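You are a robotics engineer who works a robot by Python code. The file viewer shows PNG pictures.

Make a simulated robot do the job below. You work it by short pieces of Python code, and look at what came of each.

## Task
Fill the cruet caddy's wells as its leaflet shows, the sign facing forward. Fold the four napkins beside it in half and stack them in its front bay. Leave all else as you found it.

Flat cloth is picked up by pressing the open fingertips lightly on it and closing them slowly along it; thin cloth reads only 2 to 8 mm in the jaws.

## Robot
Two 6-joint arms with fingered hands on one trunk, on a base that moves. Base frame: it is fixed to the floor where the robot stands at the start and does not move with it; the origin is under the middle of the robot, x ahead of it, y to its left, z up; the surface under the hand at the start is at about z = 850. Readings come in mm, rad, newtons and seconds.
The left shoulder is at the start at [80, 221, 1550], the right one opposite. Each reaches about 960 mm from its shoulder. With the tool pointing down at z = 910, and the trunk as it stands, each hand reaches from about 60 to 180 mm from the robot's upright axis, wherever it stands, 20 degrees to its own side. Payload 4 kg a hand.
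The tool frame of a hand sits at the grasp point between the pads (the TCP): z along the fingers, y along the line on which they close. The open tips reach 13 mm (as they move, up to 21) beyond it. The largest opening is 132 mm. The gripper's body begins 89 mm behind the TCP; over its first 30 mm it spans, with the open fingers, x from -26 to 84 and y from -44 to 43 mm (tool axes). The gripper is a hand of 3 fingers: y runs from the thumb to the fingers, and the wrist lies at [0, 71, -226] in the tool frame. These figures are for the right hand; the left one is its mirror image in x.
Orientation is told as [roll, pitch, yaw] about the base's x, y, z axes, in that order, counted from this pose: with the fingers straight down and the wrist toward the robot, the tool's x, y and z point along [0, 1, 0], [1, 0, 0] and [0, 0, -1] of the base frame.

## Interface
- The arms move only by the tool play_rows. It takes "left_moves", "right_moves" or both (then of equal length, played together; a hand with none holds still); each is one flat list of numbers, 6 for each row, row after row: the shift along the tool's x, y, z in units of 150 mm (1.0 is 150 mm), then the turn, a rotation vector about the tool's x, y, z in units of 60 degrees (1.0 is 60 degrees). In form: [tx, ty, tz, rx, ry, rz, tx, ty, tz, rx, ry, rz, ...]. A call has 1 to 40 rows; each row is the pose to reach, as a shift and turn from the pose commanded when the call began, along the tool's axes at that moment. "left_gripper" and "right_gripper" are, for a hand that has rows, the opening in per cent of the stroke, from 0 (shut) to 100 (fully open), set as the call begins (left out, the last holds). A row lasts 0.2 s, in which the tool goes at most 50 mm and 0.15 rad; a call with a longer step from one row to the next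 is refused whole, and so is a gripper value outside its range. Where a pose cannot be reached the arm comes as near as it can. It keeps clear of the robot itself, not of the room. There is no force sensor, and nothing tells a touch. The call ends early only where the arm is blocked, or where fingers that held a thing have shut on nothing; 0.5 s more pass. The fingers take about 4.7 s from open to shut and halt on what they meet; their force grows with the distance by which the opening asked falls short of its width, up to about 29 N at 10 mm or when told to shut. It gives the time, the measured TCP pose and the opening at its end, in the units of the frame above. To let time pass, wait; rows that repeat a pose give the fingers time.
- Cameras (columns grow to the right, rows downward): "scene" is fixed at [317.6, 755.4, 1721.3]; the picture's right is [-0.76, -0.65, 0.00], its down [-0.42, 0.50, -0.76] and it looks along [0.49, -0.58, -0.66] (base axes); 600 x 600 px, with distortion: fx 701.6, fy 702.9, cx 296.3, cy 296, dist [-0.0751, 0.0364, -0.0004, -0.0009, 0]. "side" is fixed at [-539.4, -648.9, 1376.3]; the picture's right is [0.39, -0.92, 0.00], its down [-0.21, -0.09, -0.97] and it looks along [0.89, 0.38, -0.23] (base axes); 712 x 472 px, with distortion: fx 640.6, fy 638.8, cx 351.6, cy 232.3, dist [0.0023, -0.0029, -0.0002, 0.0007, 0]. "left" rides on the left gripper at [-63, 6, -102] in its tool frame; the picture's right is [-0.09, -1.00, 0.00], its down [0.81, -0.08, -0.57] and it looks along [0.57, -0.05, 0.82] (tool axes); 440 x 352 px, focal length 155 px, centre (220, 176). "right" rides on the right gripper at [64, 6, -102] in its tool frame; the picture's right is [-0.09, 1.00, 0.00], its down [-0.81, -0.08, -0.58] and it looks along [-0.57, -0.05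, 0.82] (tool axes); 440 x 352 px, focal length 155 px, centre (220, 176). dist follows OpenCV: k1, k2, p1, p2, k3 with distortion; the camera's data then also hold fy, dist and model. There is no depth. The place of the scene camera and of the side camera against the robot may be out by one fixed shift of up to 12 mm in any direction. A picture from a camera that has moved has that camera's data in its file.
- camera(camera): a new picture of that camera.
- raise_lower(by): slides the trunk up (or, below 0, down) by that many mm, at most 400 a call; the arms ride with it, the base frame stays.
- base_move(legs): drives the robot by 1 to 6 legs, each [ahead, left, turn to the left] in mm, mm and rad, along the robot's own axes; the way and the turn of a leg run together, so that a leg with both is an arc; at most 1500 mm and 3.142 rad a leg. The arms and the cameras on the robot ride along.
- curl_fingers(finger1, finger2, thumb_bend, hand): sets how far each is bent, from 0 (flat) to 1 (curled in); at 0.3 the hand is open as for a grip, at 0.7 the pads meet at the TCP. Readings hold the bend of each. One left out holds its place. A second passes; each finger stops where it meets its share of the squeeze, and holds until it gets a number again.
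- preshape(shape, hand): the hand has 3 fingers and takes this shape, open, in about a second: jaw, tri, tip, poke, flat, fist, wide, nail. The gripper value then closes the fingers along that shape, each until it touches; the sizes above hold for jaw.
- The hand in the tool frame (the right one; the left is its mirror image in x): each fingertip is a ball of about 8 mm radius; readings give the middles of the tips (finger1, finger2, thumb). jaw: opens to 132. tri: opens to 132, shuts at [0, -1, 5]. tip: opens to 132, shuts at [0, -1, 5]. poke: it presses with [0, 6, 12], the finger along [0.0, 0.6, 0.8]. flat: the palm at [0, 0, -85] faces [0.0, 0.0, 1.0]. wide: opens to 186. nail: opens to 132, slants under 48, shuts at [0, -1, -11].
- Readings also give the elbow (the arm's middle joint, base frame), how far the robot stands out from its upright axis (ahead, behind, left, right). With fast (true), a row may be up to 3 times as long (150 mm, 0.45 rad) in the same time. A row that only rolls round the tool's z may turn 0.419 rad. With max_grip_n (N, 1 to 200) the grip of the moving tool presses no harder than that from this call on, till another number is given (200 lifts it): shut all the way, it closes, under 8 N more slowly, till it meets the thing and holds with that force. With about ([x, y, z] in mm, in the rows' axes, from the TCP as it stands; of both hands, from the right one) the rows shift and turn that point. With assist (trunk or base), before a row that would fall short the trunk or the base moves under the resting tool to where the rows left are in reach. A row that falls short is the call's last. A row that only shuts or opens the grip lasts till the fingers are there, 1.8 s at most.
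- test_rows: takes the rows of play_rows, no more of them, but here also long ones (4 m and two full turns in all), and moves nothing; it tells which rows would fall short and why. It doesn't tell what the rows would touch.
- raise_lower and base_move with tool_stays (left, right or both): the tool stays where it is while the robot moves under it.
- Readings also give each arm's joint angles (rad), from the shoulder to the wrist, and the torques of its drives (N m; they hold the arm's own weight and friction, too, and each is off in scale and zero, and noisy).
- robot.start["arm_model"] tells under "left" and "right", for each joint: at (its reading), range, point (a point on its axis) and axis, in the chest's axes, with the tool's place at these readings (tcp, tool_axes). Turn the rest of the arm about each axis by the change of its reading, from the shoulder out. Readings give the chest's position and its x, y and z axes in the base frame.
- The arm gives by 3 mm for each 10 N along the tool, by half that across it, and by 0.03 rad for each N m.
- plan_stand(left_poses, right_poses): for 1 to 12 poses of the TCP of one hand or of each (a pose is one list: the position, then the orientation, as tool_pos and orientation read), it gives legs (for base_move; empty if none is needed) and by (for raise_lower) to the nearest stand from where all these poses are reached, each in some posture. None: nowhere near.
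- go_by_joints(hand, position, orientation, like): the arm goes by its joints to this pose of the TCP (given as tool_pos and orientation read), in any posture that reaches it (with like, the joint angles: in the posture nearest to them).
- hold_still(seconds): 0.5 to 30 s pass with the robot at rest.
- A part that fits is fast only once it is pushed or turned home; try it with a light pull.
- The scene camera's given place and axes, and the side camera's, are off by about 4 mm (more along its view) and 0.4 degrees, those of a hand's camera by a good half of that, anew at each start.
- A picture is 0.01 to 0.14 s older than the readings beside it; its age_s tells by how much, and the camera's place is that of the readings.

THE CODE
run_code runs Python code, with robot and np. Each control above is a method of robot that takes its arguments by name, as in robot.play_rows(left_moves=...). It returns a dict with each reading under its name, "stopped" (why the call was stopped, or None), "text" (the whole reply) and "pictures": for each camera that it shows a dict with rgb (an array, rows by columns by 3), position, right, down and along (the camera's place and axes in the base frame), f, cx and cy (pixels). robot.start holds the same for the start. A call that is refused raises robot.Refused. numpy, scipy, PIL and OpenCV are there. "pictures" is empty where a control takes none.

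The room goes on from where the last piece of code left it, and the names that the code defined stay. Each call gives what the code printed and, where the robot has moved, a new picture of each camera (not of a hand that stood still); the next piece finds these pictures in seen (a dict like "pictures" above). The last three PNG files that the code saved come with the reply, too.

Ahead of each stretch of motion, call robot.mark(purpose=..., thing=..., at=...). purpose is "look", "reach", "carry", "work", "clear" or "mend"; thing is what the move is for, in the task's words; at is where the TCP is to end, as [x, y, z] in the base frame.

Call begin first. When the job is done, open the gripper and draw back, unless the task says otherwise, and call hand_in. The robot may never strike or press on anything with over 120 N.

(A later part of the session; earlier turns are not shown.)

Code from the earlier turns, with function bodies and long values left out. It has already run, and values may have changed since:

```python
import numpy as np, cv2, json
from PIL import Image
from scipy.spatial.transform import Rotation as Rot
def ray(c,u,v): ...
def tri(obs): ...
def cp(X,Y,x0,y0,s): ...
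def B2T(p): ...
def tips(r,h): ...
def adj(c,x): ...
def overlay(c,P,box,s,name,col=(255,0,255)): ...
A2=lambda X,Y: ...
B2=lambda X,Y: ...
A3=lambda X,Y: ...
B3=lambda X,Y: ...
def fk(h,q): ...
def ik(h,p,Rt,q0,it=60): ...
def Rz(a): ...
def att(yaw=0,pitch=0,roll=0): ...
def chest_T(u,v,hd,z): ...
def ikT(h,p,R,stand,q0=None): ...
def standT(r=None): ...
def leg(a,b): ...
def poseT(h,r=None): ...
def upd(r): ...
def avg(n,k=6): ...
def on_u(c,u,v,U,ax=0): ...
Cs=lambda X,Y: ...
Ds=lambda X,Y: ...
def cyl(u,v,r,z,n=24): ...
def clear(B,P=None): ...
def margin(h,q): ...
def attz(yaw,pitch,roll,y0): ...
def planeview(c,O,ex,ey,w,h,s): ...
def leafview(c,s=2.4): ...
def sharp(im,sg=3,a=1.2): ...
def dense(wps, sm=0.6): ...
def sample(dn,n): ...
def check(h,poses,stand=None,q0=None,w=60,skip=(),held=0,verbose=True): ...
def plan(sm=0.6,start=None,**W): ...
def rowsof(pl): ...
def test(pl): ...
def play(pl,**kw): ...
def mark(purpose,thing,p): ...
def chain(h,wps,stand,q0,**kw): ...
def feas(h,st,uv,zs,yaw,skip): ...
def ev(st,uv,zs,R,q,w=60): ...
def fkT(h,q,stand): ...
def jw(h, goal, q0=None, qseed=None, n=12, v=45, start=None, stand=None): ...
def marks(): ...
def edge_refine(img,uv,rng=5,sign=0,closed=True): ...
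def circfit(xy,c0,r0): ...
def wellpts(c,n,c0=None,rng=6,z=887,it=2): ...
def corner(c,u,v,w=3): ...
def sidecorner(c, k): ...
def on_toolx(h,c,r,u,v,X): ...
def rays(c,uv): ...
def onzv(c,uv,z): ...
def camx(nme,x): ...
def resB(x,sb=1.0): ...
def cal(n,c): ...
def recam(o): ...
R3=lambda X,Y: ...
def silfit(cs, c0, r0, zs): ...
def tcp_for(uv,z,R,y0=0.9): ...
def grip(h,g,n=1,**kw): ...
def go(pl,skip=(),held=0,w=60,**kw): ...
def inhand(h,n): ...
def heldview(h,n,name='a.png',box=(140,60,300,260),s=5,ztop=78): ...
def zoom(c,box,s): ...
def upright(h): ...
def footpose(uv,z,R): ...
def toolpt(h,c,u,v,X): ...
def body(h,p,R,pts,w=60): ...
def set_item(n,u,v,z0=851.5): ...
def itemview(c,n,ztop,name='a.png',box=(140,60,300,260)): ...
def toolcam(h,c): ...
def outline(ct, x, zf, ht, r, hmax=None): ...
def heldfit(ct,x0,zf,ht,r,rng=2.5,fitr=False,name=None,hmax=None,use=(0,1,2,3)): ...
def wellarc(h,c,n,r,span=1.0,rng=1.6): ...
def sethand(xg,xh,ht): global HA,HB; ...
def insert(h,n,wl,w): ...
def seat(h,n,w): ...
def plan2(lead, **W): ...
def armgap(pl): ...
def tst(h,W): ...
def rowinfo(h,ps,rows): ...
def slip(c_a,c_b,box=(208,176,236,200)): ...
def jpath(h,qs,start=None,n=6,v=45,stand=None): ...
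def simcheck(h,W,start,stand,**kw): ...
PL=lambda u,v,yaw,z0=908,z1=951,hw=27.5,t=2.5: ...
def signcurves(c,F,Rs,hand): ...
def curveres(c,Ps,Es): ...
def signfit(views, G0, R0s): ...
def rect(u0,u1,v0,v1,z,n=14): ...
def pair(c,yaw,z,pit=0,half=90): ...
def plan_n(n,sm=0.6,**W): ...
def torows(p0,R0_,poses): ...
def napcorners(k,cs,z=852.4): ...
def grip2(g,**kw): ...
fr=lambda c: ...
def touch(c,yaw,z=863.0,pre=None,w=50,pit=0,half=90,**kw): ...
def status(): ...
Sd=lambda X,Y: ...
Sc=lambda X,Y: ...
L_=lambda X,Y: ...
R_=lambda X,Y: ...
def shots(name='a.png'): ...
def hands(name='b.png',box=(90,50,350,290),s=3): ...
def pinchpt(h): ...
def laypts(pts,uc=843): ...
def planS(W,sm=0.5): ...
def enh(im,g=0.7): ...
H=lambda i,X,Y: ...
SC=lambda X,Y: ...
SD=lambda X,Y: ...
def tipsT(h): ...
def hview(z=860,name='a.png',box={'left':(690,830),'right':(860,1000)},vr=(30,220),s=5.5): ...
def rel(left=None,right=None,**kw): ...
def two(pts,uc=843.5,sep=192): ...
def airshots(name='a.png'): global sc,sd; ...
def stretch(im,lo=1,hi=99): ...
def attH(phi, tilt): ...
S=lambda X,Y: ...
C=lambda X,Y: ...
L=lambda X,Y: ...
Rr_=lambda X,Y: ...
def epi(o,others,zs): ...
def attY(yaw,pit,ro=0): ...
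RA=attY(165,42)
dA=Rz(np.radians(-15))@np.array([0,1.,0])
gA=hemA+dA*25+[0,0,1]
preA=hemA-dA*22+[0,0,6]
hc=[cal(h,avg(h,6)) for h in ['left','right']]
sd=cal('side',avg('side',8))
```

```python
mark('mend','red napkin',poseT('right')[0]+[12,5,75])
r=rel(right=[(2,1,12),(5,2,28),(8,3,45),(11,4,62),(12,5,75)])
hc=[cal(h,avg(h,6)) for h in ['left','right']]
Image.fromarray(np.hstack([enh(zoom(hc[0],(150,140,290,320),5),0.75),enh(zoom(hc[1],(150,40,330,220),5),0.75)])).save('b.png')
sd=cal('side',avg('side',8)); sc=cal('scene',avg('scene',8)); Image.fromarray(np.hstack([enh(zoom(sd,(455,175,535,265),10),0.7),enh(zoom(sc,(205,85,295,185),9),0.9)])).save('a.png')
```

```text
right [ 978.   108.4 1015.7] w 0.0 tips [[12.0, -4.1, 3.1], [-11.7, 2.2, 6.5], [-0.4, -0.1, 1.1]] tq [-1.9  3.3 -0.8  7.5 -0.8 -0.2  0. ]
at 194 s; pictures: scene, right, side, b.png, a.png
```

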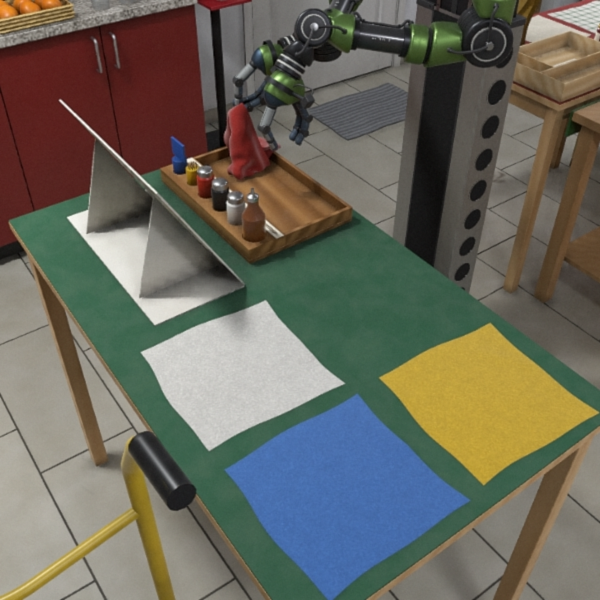

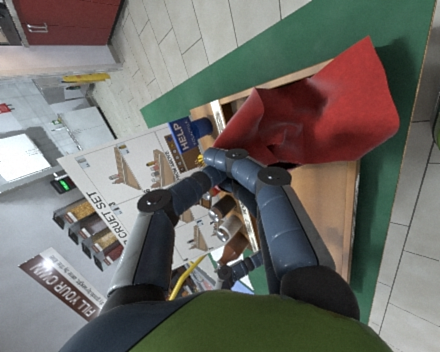

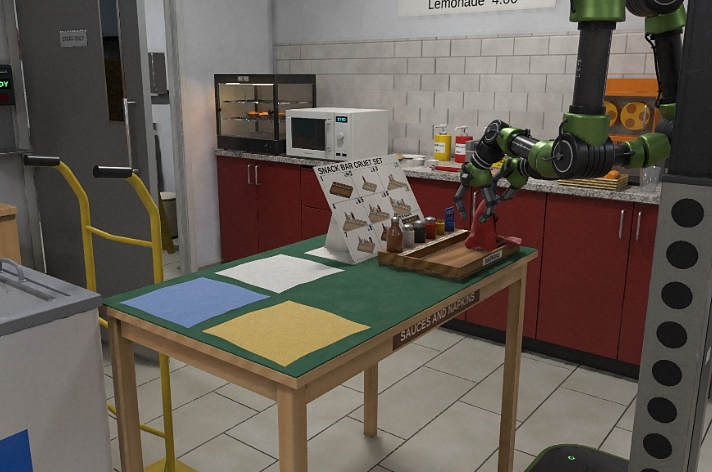

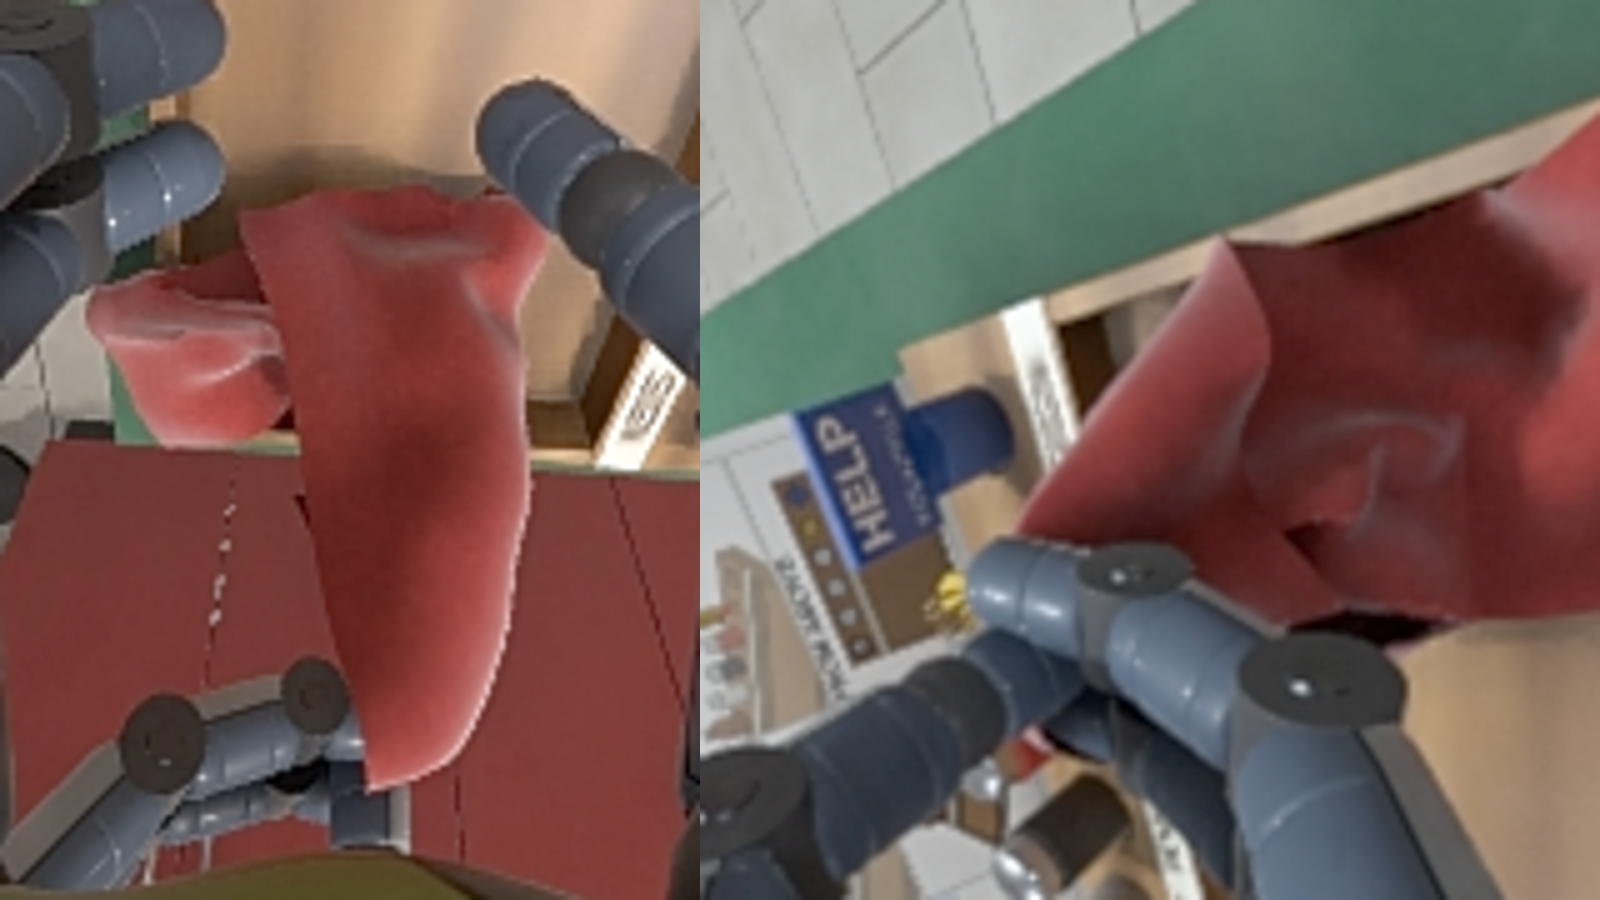

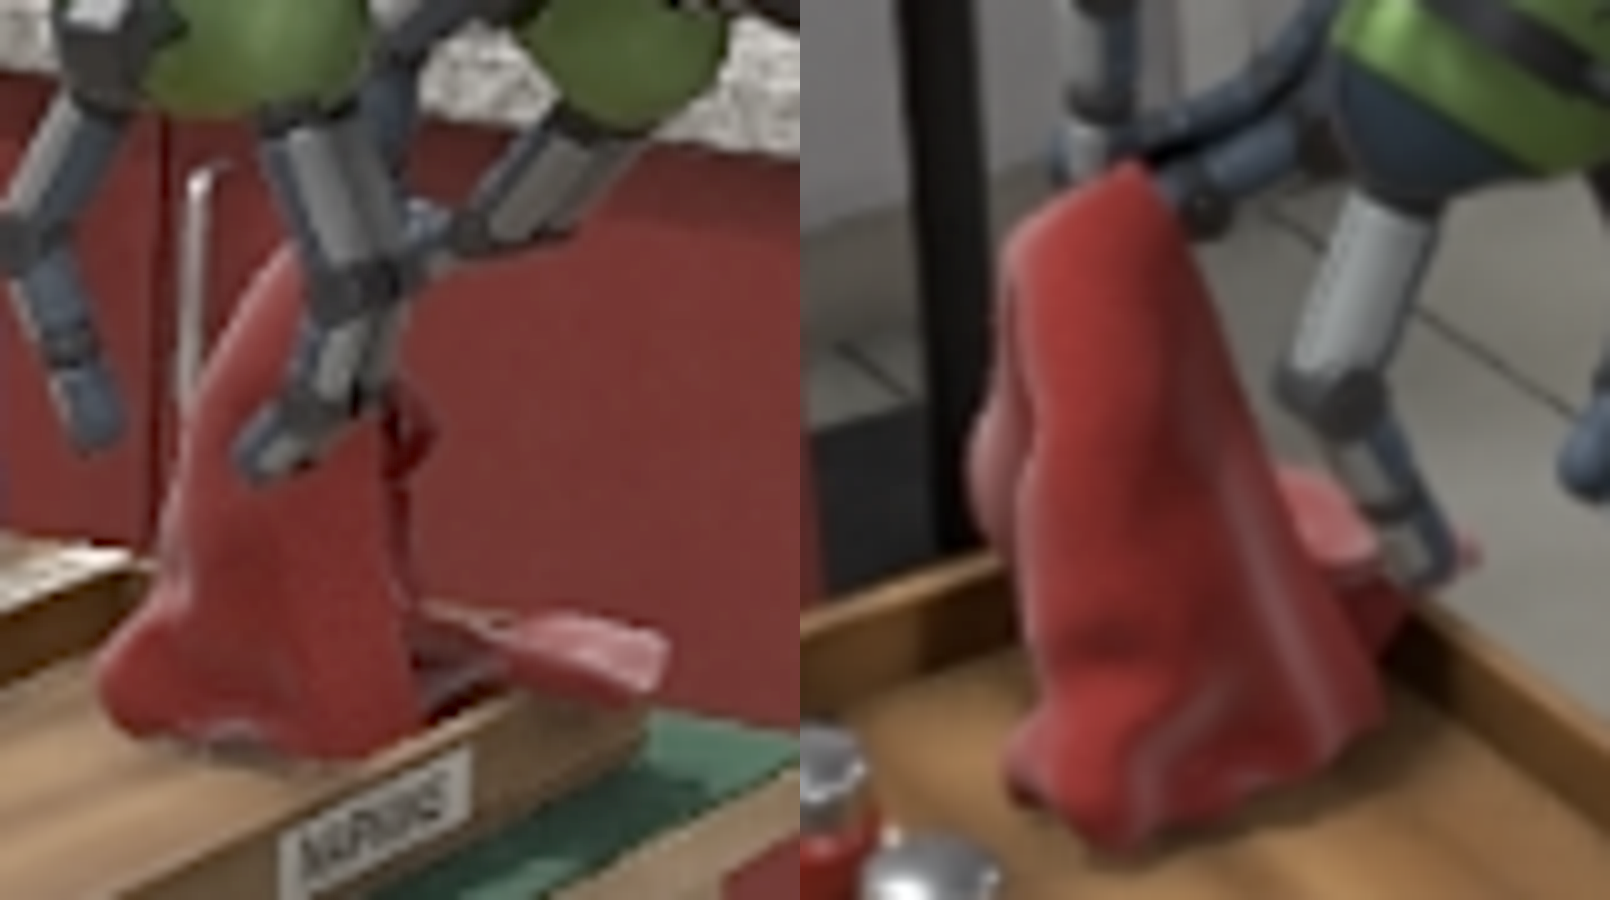

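```python
L=lambda X,Y:(hc[0],*cp(X,Y,150,140,5)); S=lambda X,Y:(sd,*cp(X,Y,455,175,10)); C=lambda X,Y:(sc,*cp(X-800,Y,205,85,9))
P,res=tri([L(241,212),C(1385,722)]); print('B',B2T(P).round(1),res)
def plane_hit(c1,pa,pb,c2,p):
    o,d1=ray(c1,*pa); _,d2=ray(c1,*pb); n=np.cross(d1,d2); o2,d=ray(c2,*p); return B2T(o2+d*((o-o2)@n)/(d@n))
for X,Y in [(241,212),(258,275),(278,340),(300,470),(335,640)]:
    print('hem',plane_hit(sc,C(1385,690)[1:],C(1180,215)[1:],hc[0],L(X,Y)[1:]).round(1),plane_hit(sd,S(420,720)[1:],S(378,420)[1:],hc[0],L(X,Y)[1:]).round(1))
P,res=tri([L(420,187),C(1135,835)]); print('low edge',B2T(P).round(1),res)
P,res=tri([L(530,205),S(105,690)]); print('far low',B2T(P).round(1),res)
Image.fromarray(np.hstack([enh(zoom(hc[0],(170,160,270,260),9),0.7),enh(zoom(sc,(235,135,285,185),18),0.8)])).save('a.png')
for phi in (40,50,60,70):
  for tilt in (25,40,55):
    Rg=attH(phi,tilt); g=np.array([932,98,900.]); pre=g-[0,55,-5]
    pl=plan(left=[(pre+[-30,-15,25],Rg,25),(pre,Rg,25),(g,Rg,25)])
    q,w_=check('left',pl['left'],w=30,verbose=False)
    print(phi,tilt,len(pl['left']),{k:round(float(v),2) for k,v in w_.items()},q.round(2),armgap(pl))
```

```text
B [934.7  59.5 863.3] [1.3, 1.3]
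hem [928.2  61.2 873.5] [927.1  61.3 875. ]
hem [931.9  69.9 900.8] [933.5  69.7 899. ]
hem [934.2  78.3 925.9] [941.6  78.1 918.9]
hem [944.7  87.4 961.7] [941.   87.3 964.2]
hem [953.4  98.2 999.8] [ 944.4   97.5 1003.9]
low edge [936.6 129.4 847.3] [6.4, 6.4]
far low [912.5 157.7 877.9] [0.3, 0.3]
40 25 18 {'err': 0.04, 'margin': 0.59, 'leaf': 213.57, 'items': 116.18, 'jump': 0.3} [-0.86 -0.14  0.    1.17 -1.69 -0.7   0.16] 30
40 40 16 {'err': 0.02, 'margin': 0.6, 'leaf': 213.09, 'items': 115.23, 'jump': 0.24} [-0.86 -0.14  0.    1.34 -1.2  -0.76 -0.5 ] 3
40 55 14 {'err': 0.01, 'margin': 0.6, 'leaf': 212.02, 'items': 112.92, 'jump': 0.2} [-0.86 -0.07  0.    1.4  -0.9  -0.95 -0.94] -50
50 25 19 {'err': 0.04, 'margin': 0.59, 'leaf': 216.75, 'items': 120.98, 'jump': 0.24} [-0.98 -0.1   0.    1.13 -1.53 -0.96  0.14] 15
50 40 17 {'err': 0.01, 'margin': 0.6, 'leaf': 216.97, 'items': 120.65, 'jump': 0.21} [-0.95 -0.1   0.    1.3  -1.18 -0.99 -0.37] -13
50 55 15 {'err': 0.01, 'margin': 0.61, 'leaf': 217.39, 'items': 118.72, 'jump': 0.19} [-0.92 -0.03  0.    1.36 -0.93 -1.13 -0.78] -65
60 25 19 {'err': 0.03, 'margin': 0.6, 'leaf': 219.56, 'items': 121.1, 'jump': 0.23} [-1.08 -0.03  0.    1.05 -1.4  -1.18  0.17] -1
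60 40 18 {'err': 0.01, 'margin': 0.6, 'leaf': 219.84, 'items': 121.06, 'jump': 0.19} [-1.02 -0.04  0.    1.24 -1.14 -1.2  -0.27] -31
60 55 17 {'err': 0.01, 'margin': 0.56, 'leaf': 220.35, 'items': 121.09, 'jump': 0.17} [-0.97  0.02  0.    1.3  -0.92 -1.3  -0.64] -74
70 25 20 {'err': 0.02, 'margin': 0.46, 'leaf': 222.84, 'items': 121.07, 'jump': 0.21} [-1.14  0.07  0.    0.94 -1.3  -1.38  0.23] -17
70 40 19 {'err': 0.01, 'margin': 0.46, 'leaf': 223.17, 'items': 121.04, 'jump': 0.18} [-1.07  0.04  0.    1.15 -1.08 -1.38 -0.16] -48
70 55 18 {'err': 0.01, 'margin': 0.4, 'leaf': 223.74, 'items': 121.04, 'jump': 0.17} [-1.    0.08  0.    1.22 -0.9  -1.46 -0.5 ] -90
at 194 s; pictures: a.png
```

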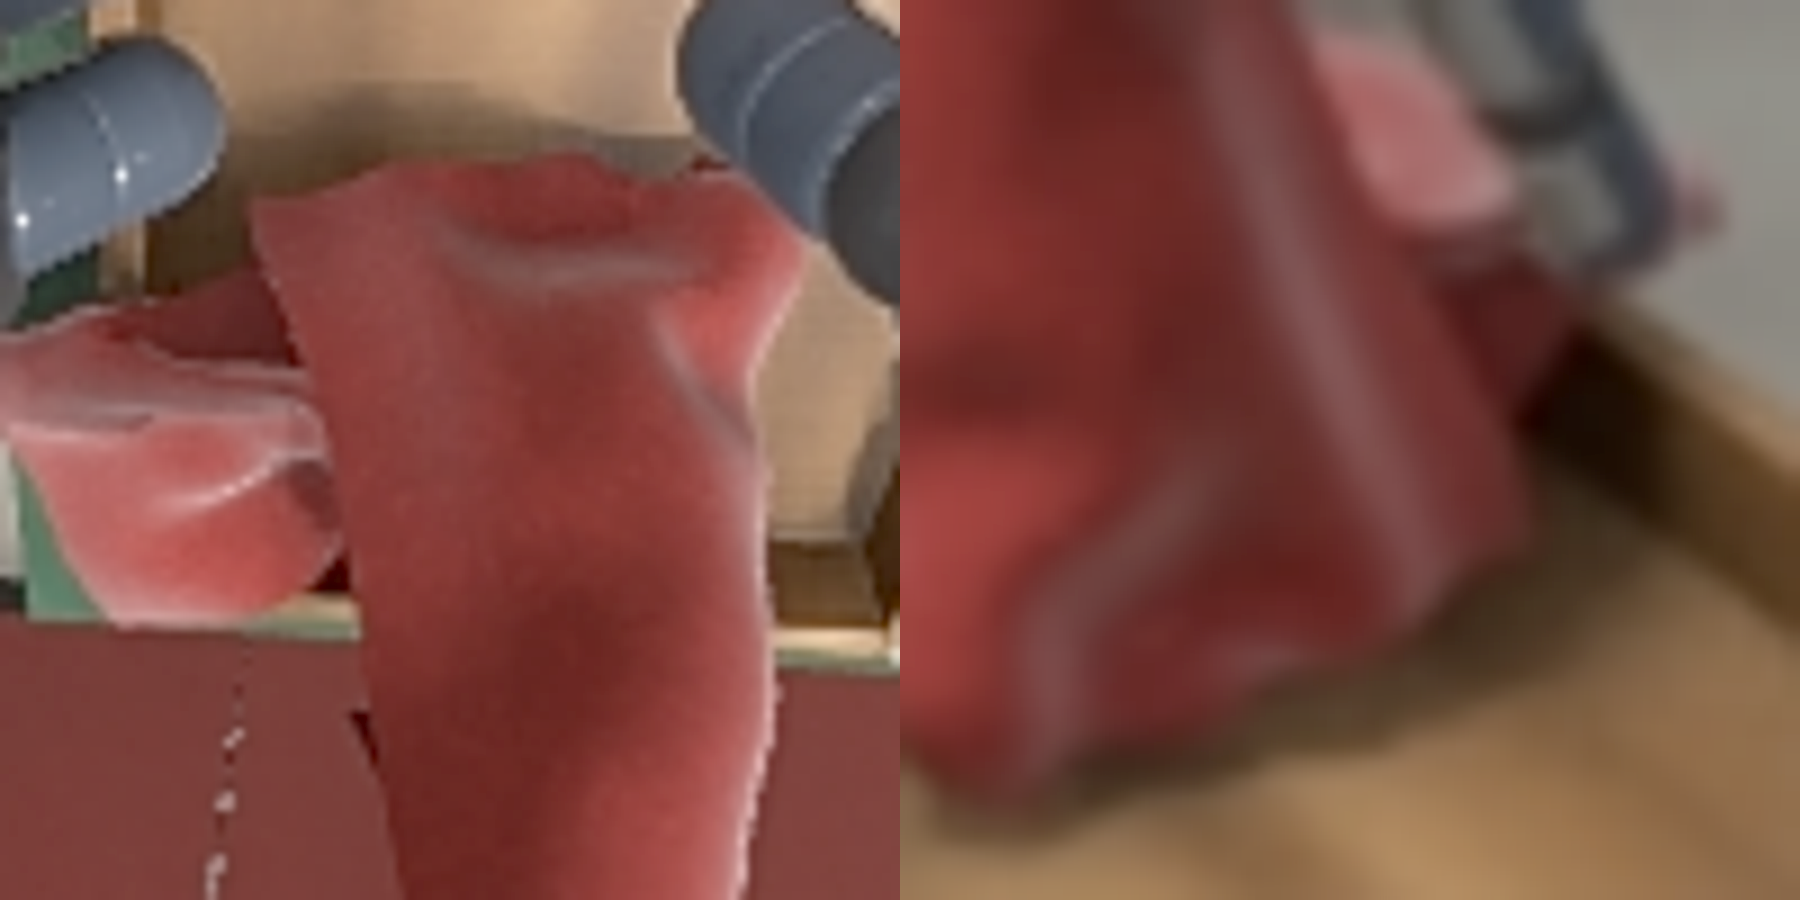

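```python
pr,Rr=poseT('right')
Rg=attH(40,22); pre=np.array([872,20,985.])
A=plan(left=[([835,60,990],Rot.from_rotvec(0.5*Rot.from_matrix(Rg@poseT('left')[1].T).as_rotvec()).as_matrix()@poseT('left')[1],25),(pre,Rg,25)])['left']
B=plan(right=[(pr+[3,5,85],Rr,15)])['right']
n=max(len(A),len(B)); pl={'left':A+[A[-1]]*(n-len(A)),'right':B+[B[-1]]*(n-len(B))}
print(len(A),len(B),armgap(pl))
mark('mend','red napkin',pre)
r=go(pl,w=30,left_gripper=22)
hc=hands(box=(80,30,380,330),s=3)
sd=cal('side',avg('side',8)); sc=cal('scene',avg('scene',8)); Image.fromarray(np.hstack([enh(zoom(sd,(455,160,545,265),9),0.7),enh(zoom(sc,(205,55,295,190),7),0.9)])).save('a.png')
```

```text
14 8 36
left {'err': 0.03, 'margin': 0.59, 'leaf': 246.11, 'items': 121.57, 'jump': 0.33} pepper q [-0.99 -0.49  0.    1.68 -1.52 -0.81 -0.  ] elbow [ 502. -334. 1231.]
right {'err': 0.02, 'margin': 0.47, 'leaf': 262.48, 'items': 141.76, 'jump': 0.05} sign q [-0.67 -0.43  0.    2.1  -1.32 -0.95 -1.8 ] elbow [1139. -356. 1222.]
left 14 rows; at [872.1  19.6 984.3] err [ 0.1 -0.4 -0.7] rot [ 0.44 -0.17 -0.02] w 28.9
right 14 rows; at [ 980.6  113.3 1101.2] err [-0.4 -0.1  0.5] rot [ 0.1  -0.07  0.02] w 0.0
at 198 s; pictures: scene, right, left, side, b.png, a.png
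```

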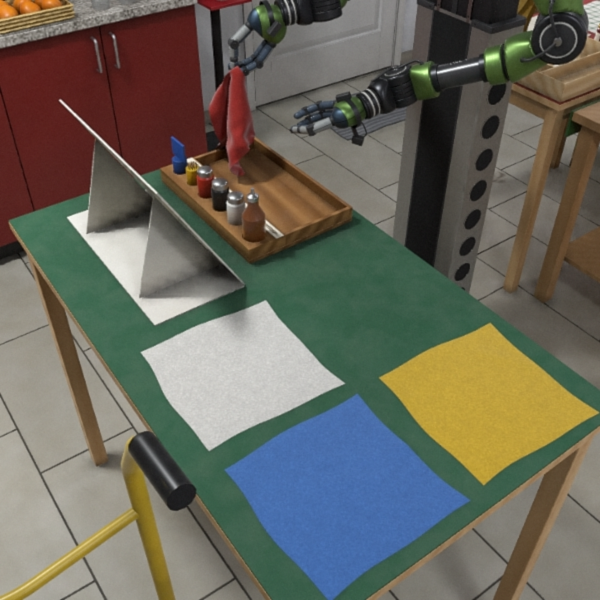

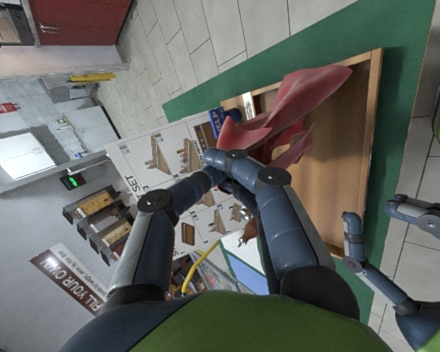

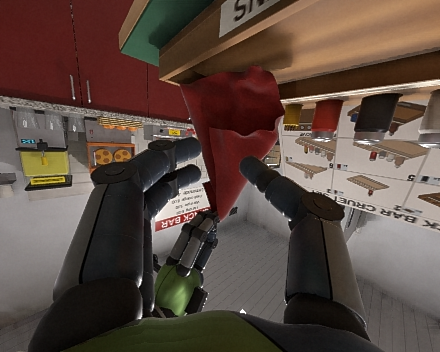

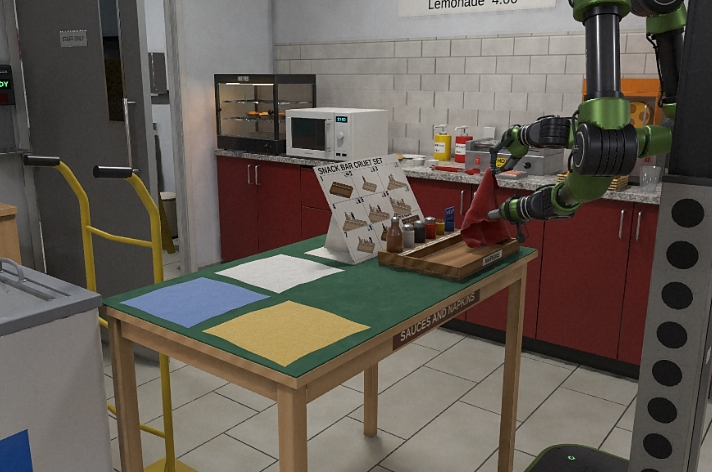

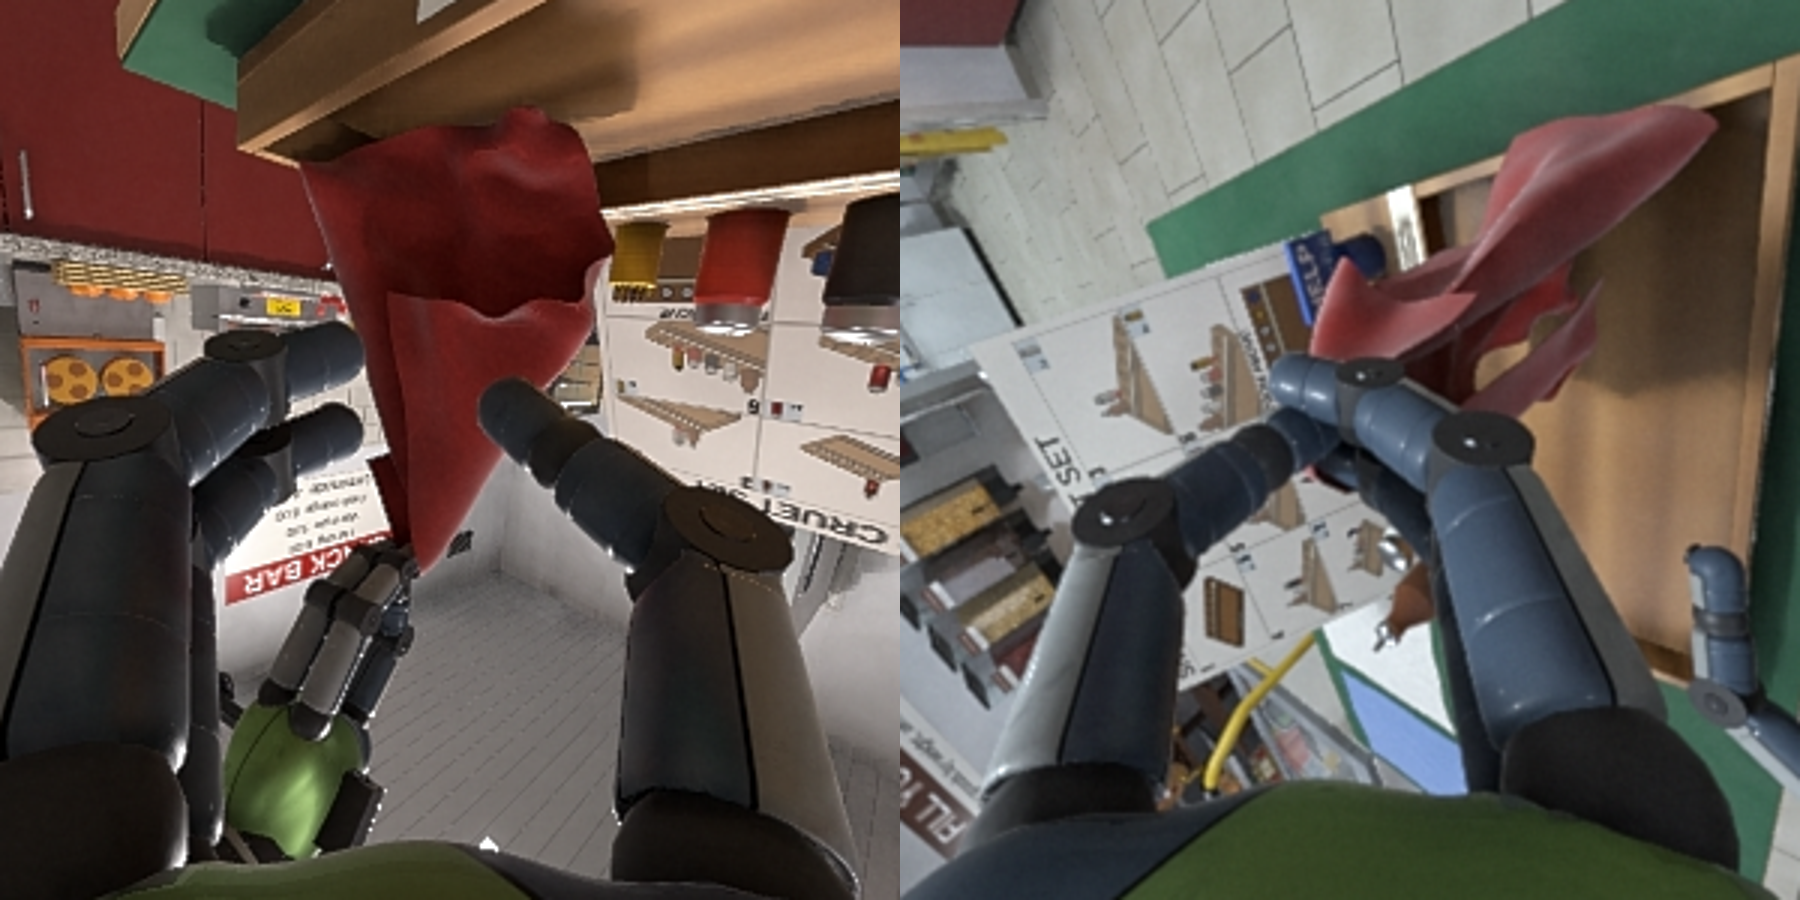

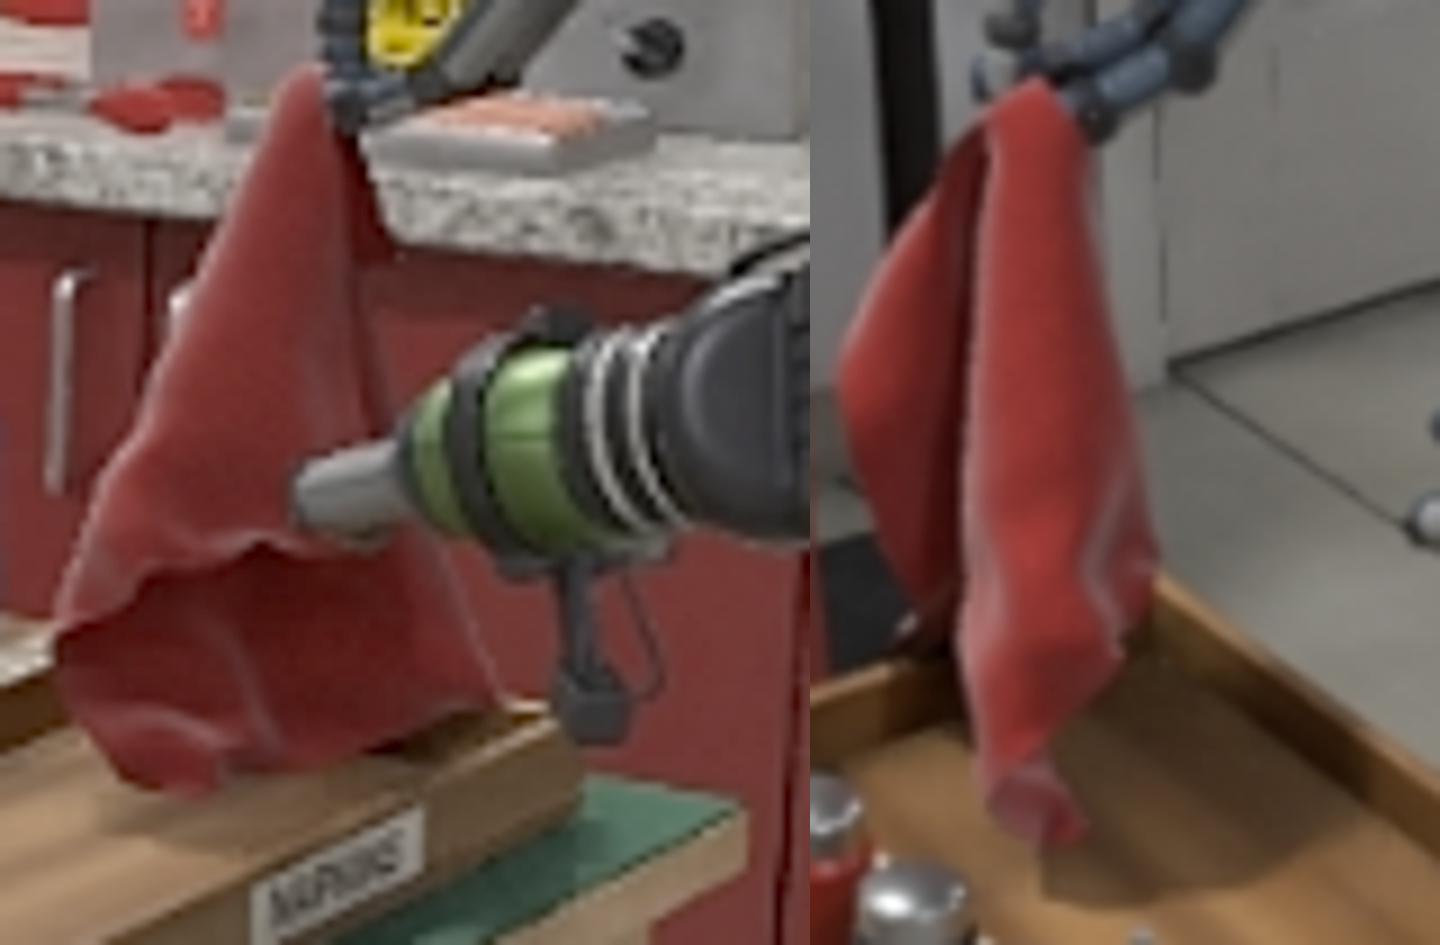

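```python
L=lambda X,Y:(hc[0],*cp(X,Y,80,30,3)); Rr_=lambda X,Y:(hc[1],*cp(X-900,Y,80,30,3)); S=lambda X,Y:(sd,*cp(X,Y,455,160,9)); C=lambda X,Y:(sc,*cp(X-810,Y,205,55,7))
for nm,o in [('B',[L(388,292),C(1160,572)]),('B2',[L(388,292),Rr_(1598,283)]),('e1',[L(430,297),S(345,548)]),('e2',[L(492,315),S(265,545)]),('e3',[L(545,298),S(175,570)]),('A',[L(370,460),Rr_(1475,295),S(395,262)]),('D',[L(303,165),S(505,700)]),('C',[L(528,108),S(205,795)])]:
    P,res=tri(o); print(nm,B2T(P).round(1),res)
for X,Y in [(388,292),(395,350),(403,420),(408,490)]:
    print('hem',plane_hit(sc,C(1160,560)[1:],C(1088,140)[1:],hc[0],L(X,Y)[1:]).round(1))
print(tipsT('right').round(1))
Image.fromarray(np.hstack([enh(zoom(hc[0],(185,100,295,230),7),0.6),enh(zoom(hc[1],(240,80,340,210),7),0.7)])).save('a.png')
```

```text
B [960.5  79.6 941.7] [8.1, 8.1]
B2 [973.8  87.5 948.5] [2.0, 2.0]
e1 [949.7  89.8 950.7] [1.4, 1.4]
e2 [924.4 105.5 955.3] [0.0, 0.0]
e3 [916.8 133.4 944.7] [0.4, 0.4]
A [ 995.2   96.8 1039.9] [0.5, 1.2, 1.4]
D [1000.7   52.6  896. ] [0.1, 0.1]
C [935.9 128.  864.2] [0.2, 0.2]
hem [966.   79.  948.5]
hem [963.8  83.8 974.8]
hem [ 961.    89.8 1009.2]
hem [ 959.5   95.7 1047.1]
[[ 993.5  115.1 1101.6]
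 [ 970.   119.  1094.9]
 [ 980.4  114.2 1100.5]]
at 198 s; pictures: a.png
```

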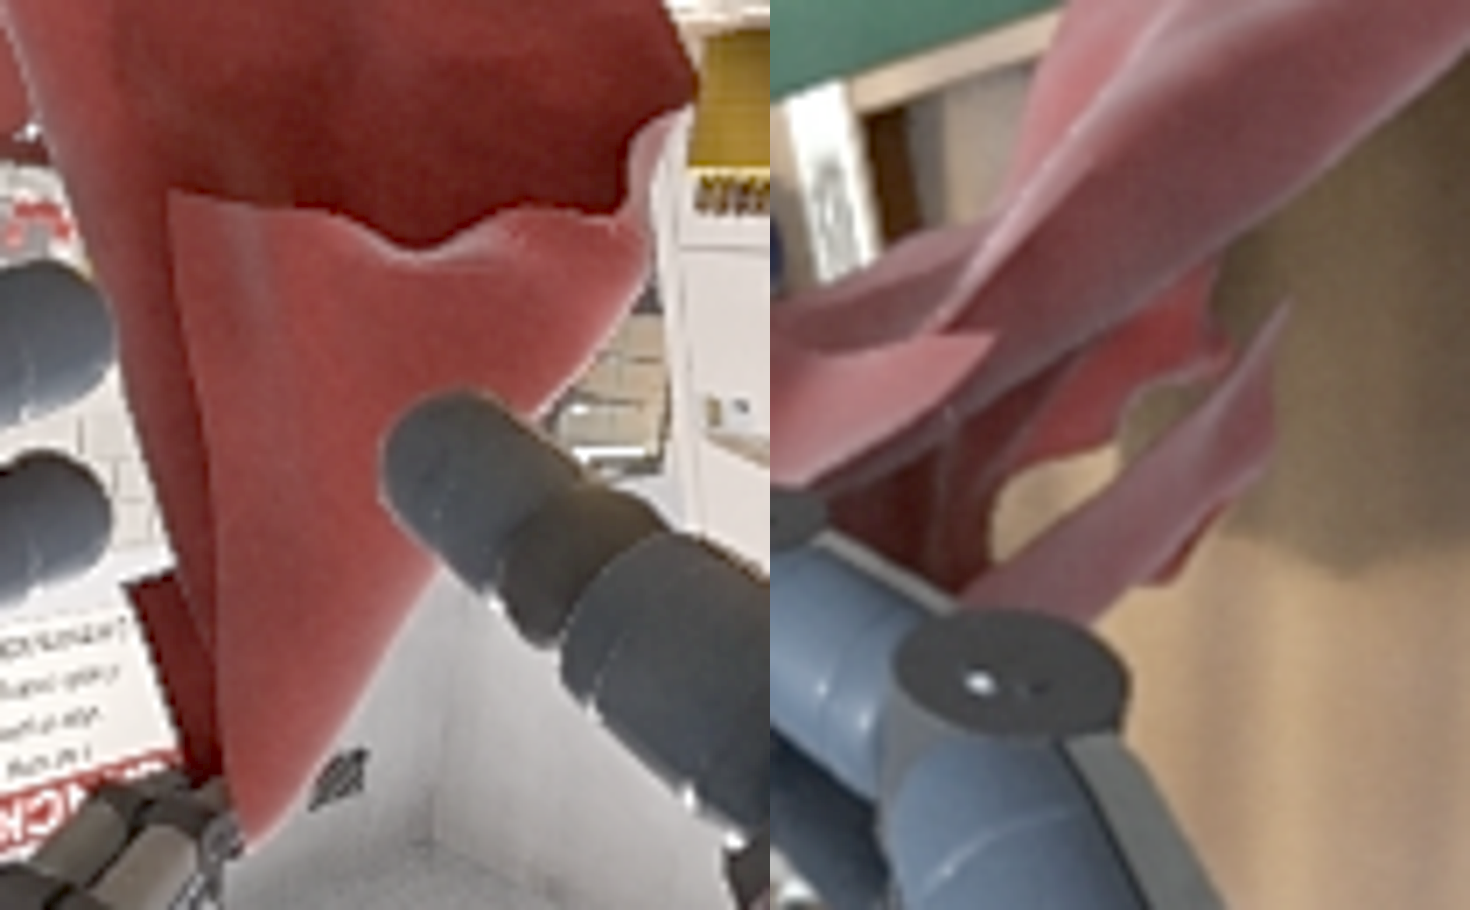

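```python
pr,Rr=poseT('right'); pin=tipsT('right')[1:].mean(0); off=Rr.T@(pin-pr); print(pin,off)
st=standT()
def rightpath(goal,th,n=8):
    return [(pin+(np.array(goal)-pin)*t-(Rz(np.radians(-th*t))@Rr)@off,Rz(np.radians(-th*t))@Rr) for t in np.linspace(0,1,n+1)[1:]]
def gap2(ql,Pl,qr,Pr,st=st):
    Bs={}
    for h,q,P in (('left',ql,Pl),('right',qr,Pr)):
        q,e,pts=ikT(h,*P,st,q0=q); Bs[h]=body(h,*P,pts,30)
    return round(min(np.linalg.norm(a-b)-ra-rb for a,ra in Bs['left'] for b,rb in Bs['right']))
for goal in ([960,100,1135],[990,80,1135]):
  for th in (45,60,75,90,105):
    ps=rightpath(goal,th); qr,w_=check('right',ps,w=5,verbose=False)
    s=f'{goal} th {th} err {w_["err"]:.1f} m {w_["margin"]:.2f} leaf {w_["leaf"]:.0f} q {qr.round(2)}'
    for phi in (45,60,75):
        g=np.array(goal)+Rz(np.radians(-th))@np.array([-25,-28,-120]); Rg=attH(phi,18)
        pl=plan(left=[(g-Rg[:,2]*60,Rg,25),(g,Rg,25)])['left']; ql,wl=check('left',pl,w=30,verbose=False)
        s+=f' | phi {phi} m {wl["margin"]:.2f} gap {gap2(ql,pl[-1],qr,ps[-1])}'
    print(s)
```

```text
[ 975.2   116.57 1097.69] [-6.05  1.05  3.8 ]
[960, 100, 1135] th 45 err 0.0 m 0.10 leaf 307 q [-0.85 -0.    0.    1.84 -1.52 -1.91 -1.81] | phi 45 m 0.66 gap 49 | phi 60 m 0.67 gap 43 | phi 75 m 0.31 gap 40
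[960, 100, 1135] th 60 err 31.9 m 0.00 leaf 308 q [-0.8   0.13  0.    1.68 -1.56 -2.01 -1.77] | phi 45 m 0.66 gap 43 | phi 60 m 0.67 gap 41 | phi 75 m 0.34 gap 35
[960, 100, 1135] th 75 err 92.9 m 0.00 leaf 308 q [-0.75  0.27  0.    1.5  -1.57 -2.01 -1.72] | phi 45 m 0.66 gap 41 | phi 60 m 0.67 gap 43 | phi 75 m 0.36 gap 41
[960, 100, 1135] th 90 err 154.5 m 0.00 leaf 308 q [-0.7   0.41  0.    1.3  -1.54 -2.01 -1.62] | phi 45 m 0.67 gap 43 | phi 60 m 0.67 gap 45 | phi 75 m 0.38 gap 45
[960, 100, 1135] th 105 err 216.1 m 0.00 leaf 270 q [-0.65  0.55  0.    1.09 -1.4  -2.01 -1.45] | phi 45 m 0.67 gap 45 | phi 60 m 0.67 gap 45 | phi 75 m 0.39 gap 43
[990, 80, 1135] th 45 err 0.0 m 0.11 leaf 310 q [-0.83 -0.1   0.    1.94 -1.51 -1.89 -1.81] | phi 45 m 0.67 gap 49 | phi 60 m 0.57 gap 43 | phi 75 m 0.23 gap 39
[990, 80, 1135] th 60 err 26.7 m 0.00 leaf 310 q [-0.78  0.04  0.    1.79 -1.56 -2.01 -1.79] | phi 45 m 0.67 gap 43 | phi 60 m 0.60 gap 41 | phi 75 m 0.26 gap 30
[990, 80, 1135] th 75 err 86.2 m 0.00 leaf 310 q [-0.73  0.17  0.    1.63 -1.6  -2.01 -1.76] | phi 45 m 0.67 gap 41 | phi 60 m 0.62 gap 40 | phi 75 m 0.28 gap 30
[990, 80, 1135] th 90 err 146.6 m 0.00 leaf 310 q [-0.67  0.3   0.    1.45 -1.6  -2.01 -1.7 ] | phi 45 m 0.67 gap 43 | phi 60 m 0.64 gap 45 | phi 75 m 0.30 gap 35
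[990, 80, 1135] th 105 err 208.2 m 0.00 leaf 282 q [-0.62  0.44  0.    1.25 -1.53 -2.01 -1.58] | phi 45 m 0.67 gap 45 | phi 60 m 0.65 gap 45 | phi 75 m 0.31 gap 43
at 198 s; pictures: none, as the robot has not moved
```

```python
ps=rightpath([950,112,1160],30,12)
A=plan(left=[([862,-25,992],attH(50,15),20)])['left']
pl={'right':ps,'left':A+[A[-1]]*(12-len(A))}; print(armgap(pl))
mark('mend','red napkin',ps[-1][0])
r=go(pl,w=30)
hc=hands(box=(80,30,380,330),s=3)
sd=cal('side',avg('side',8)); sc=cal('scene',avg('scene',8)); Image.fromarray(np.hstack([enh(zoom(sd,(445,135,550,250),8),0.7),enh(zoom(sc,(195,30,305,180),6),0.9)[:920] if False else np.pad(enh(zoom(sc,(195,30,305,180),6),0.9),((0,20),(0,0),(0,0)))])).save('a.png')
```

```text
113
right {'err': 0.0, 'margin': 0.32, 'leaf': 302.4, 'items': 194.24, 'jump': 0.08} sign q [-0.87 -0.09  0.    2.   -1.46 -1.68 -1.9 ] elbow [1061. -257. 1203.]
left {'err': 0.01, 'margin': 0.42, 'leaf': 319.85, 'items': 205.25, 'jump': 0.2} pepper q [-1.44 -0.48  0.    1.62 -1.43 -1.4   0.24] elbow [ 484. -272. 1230.]
right 12 rows; at [ 952.2  107.  1163.3] err [-0.9  0.6 -0.2] rot [-0.06 -0.06  0.13] w 0.0
left 12 rows; at [861.1 -24.7 991.8] err [-0.9  0.3 -0.2] rot [-0.29  0.1   0.06] w 28.9
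at 202 s; pictures: scene, right, left, side, b.png, a.png
```

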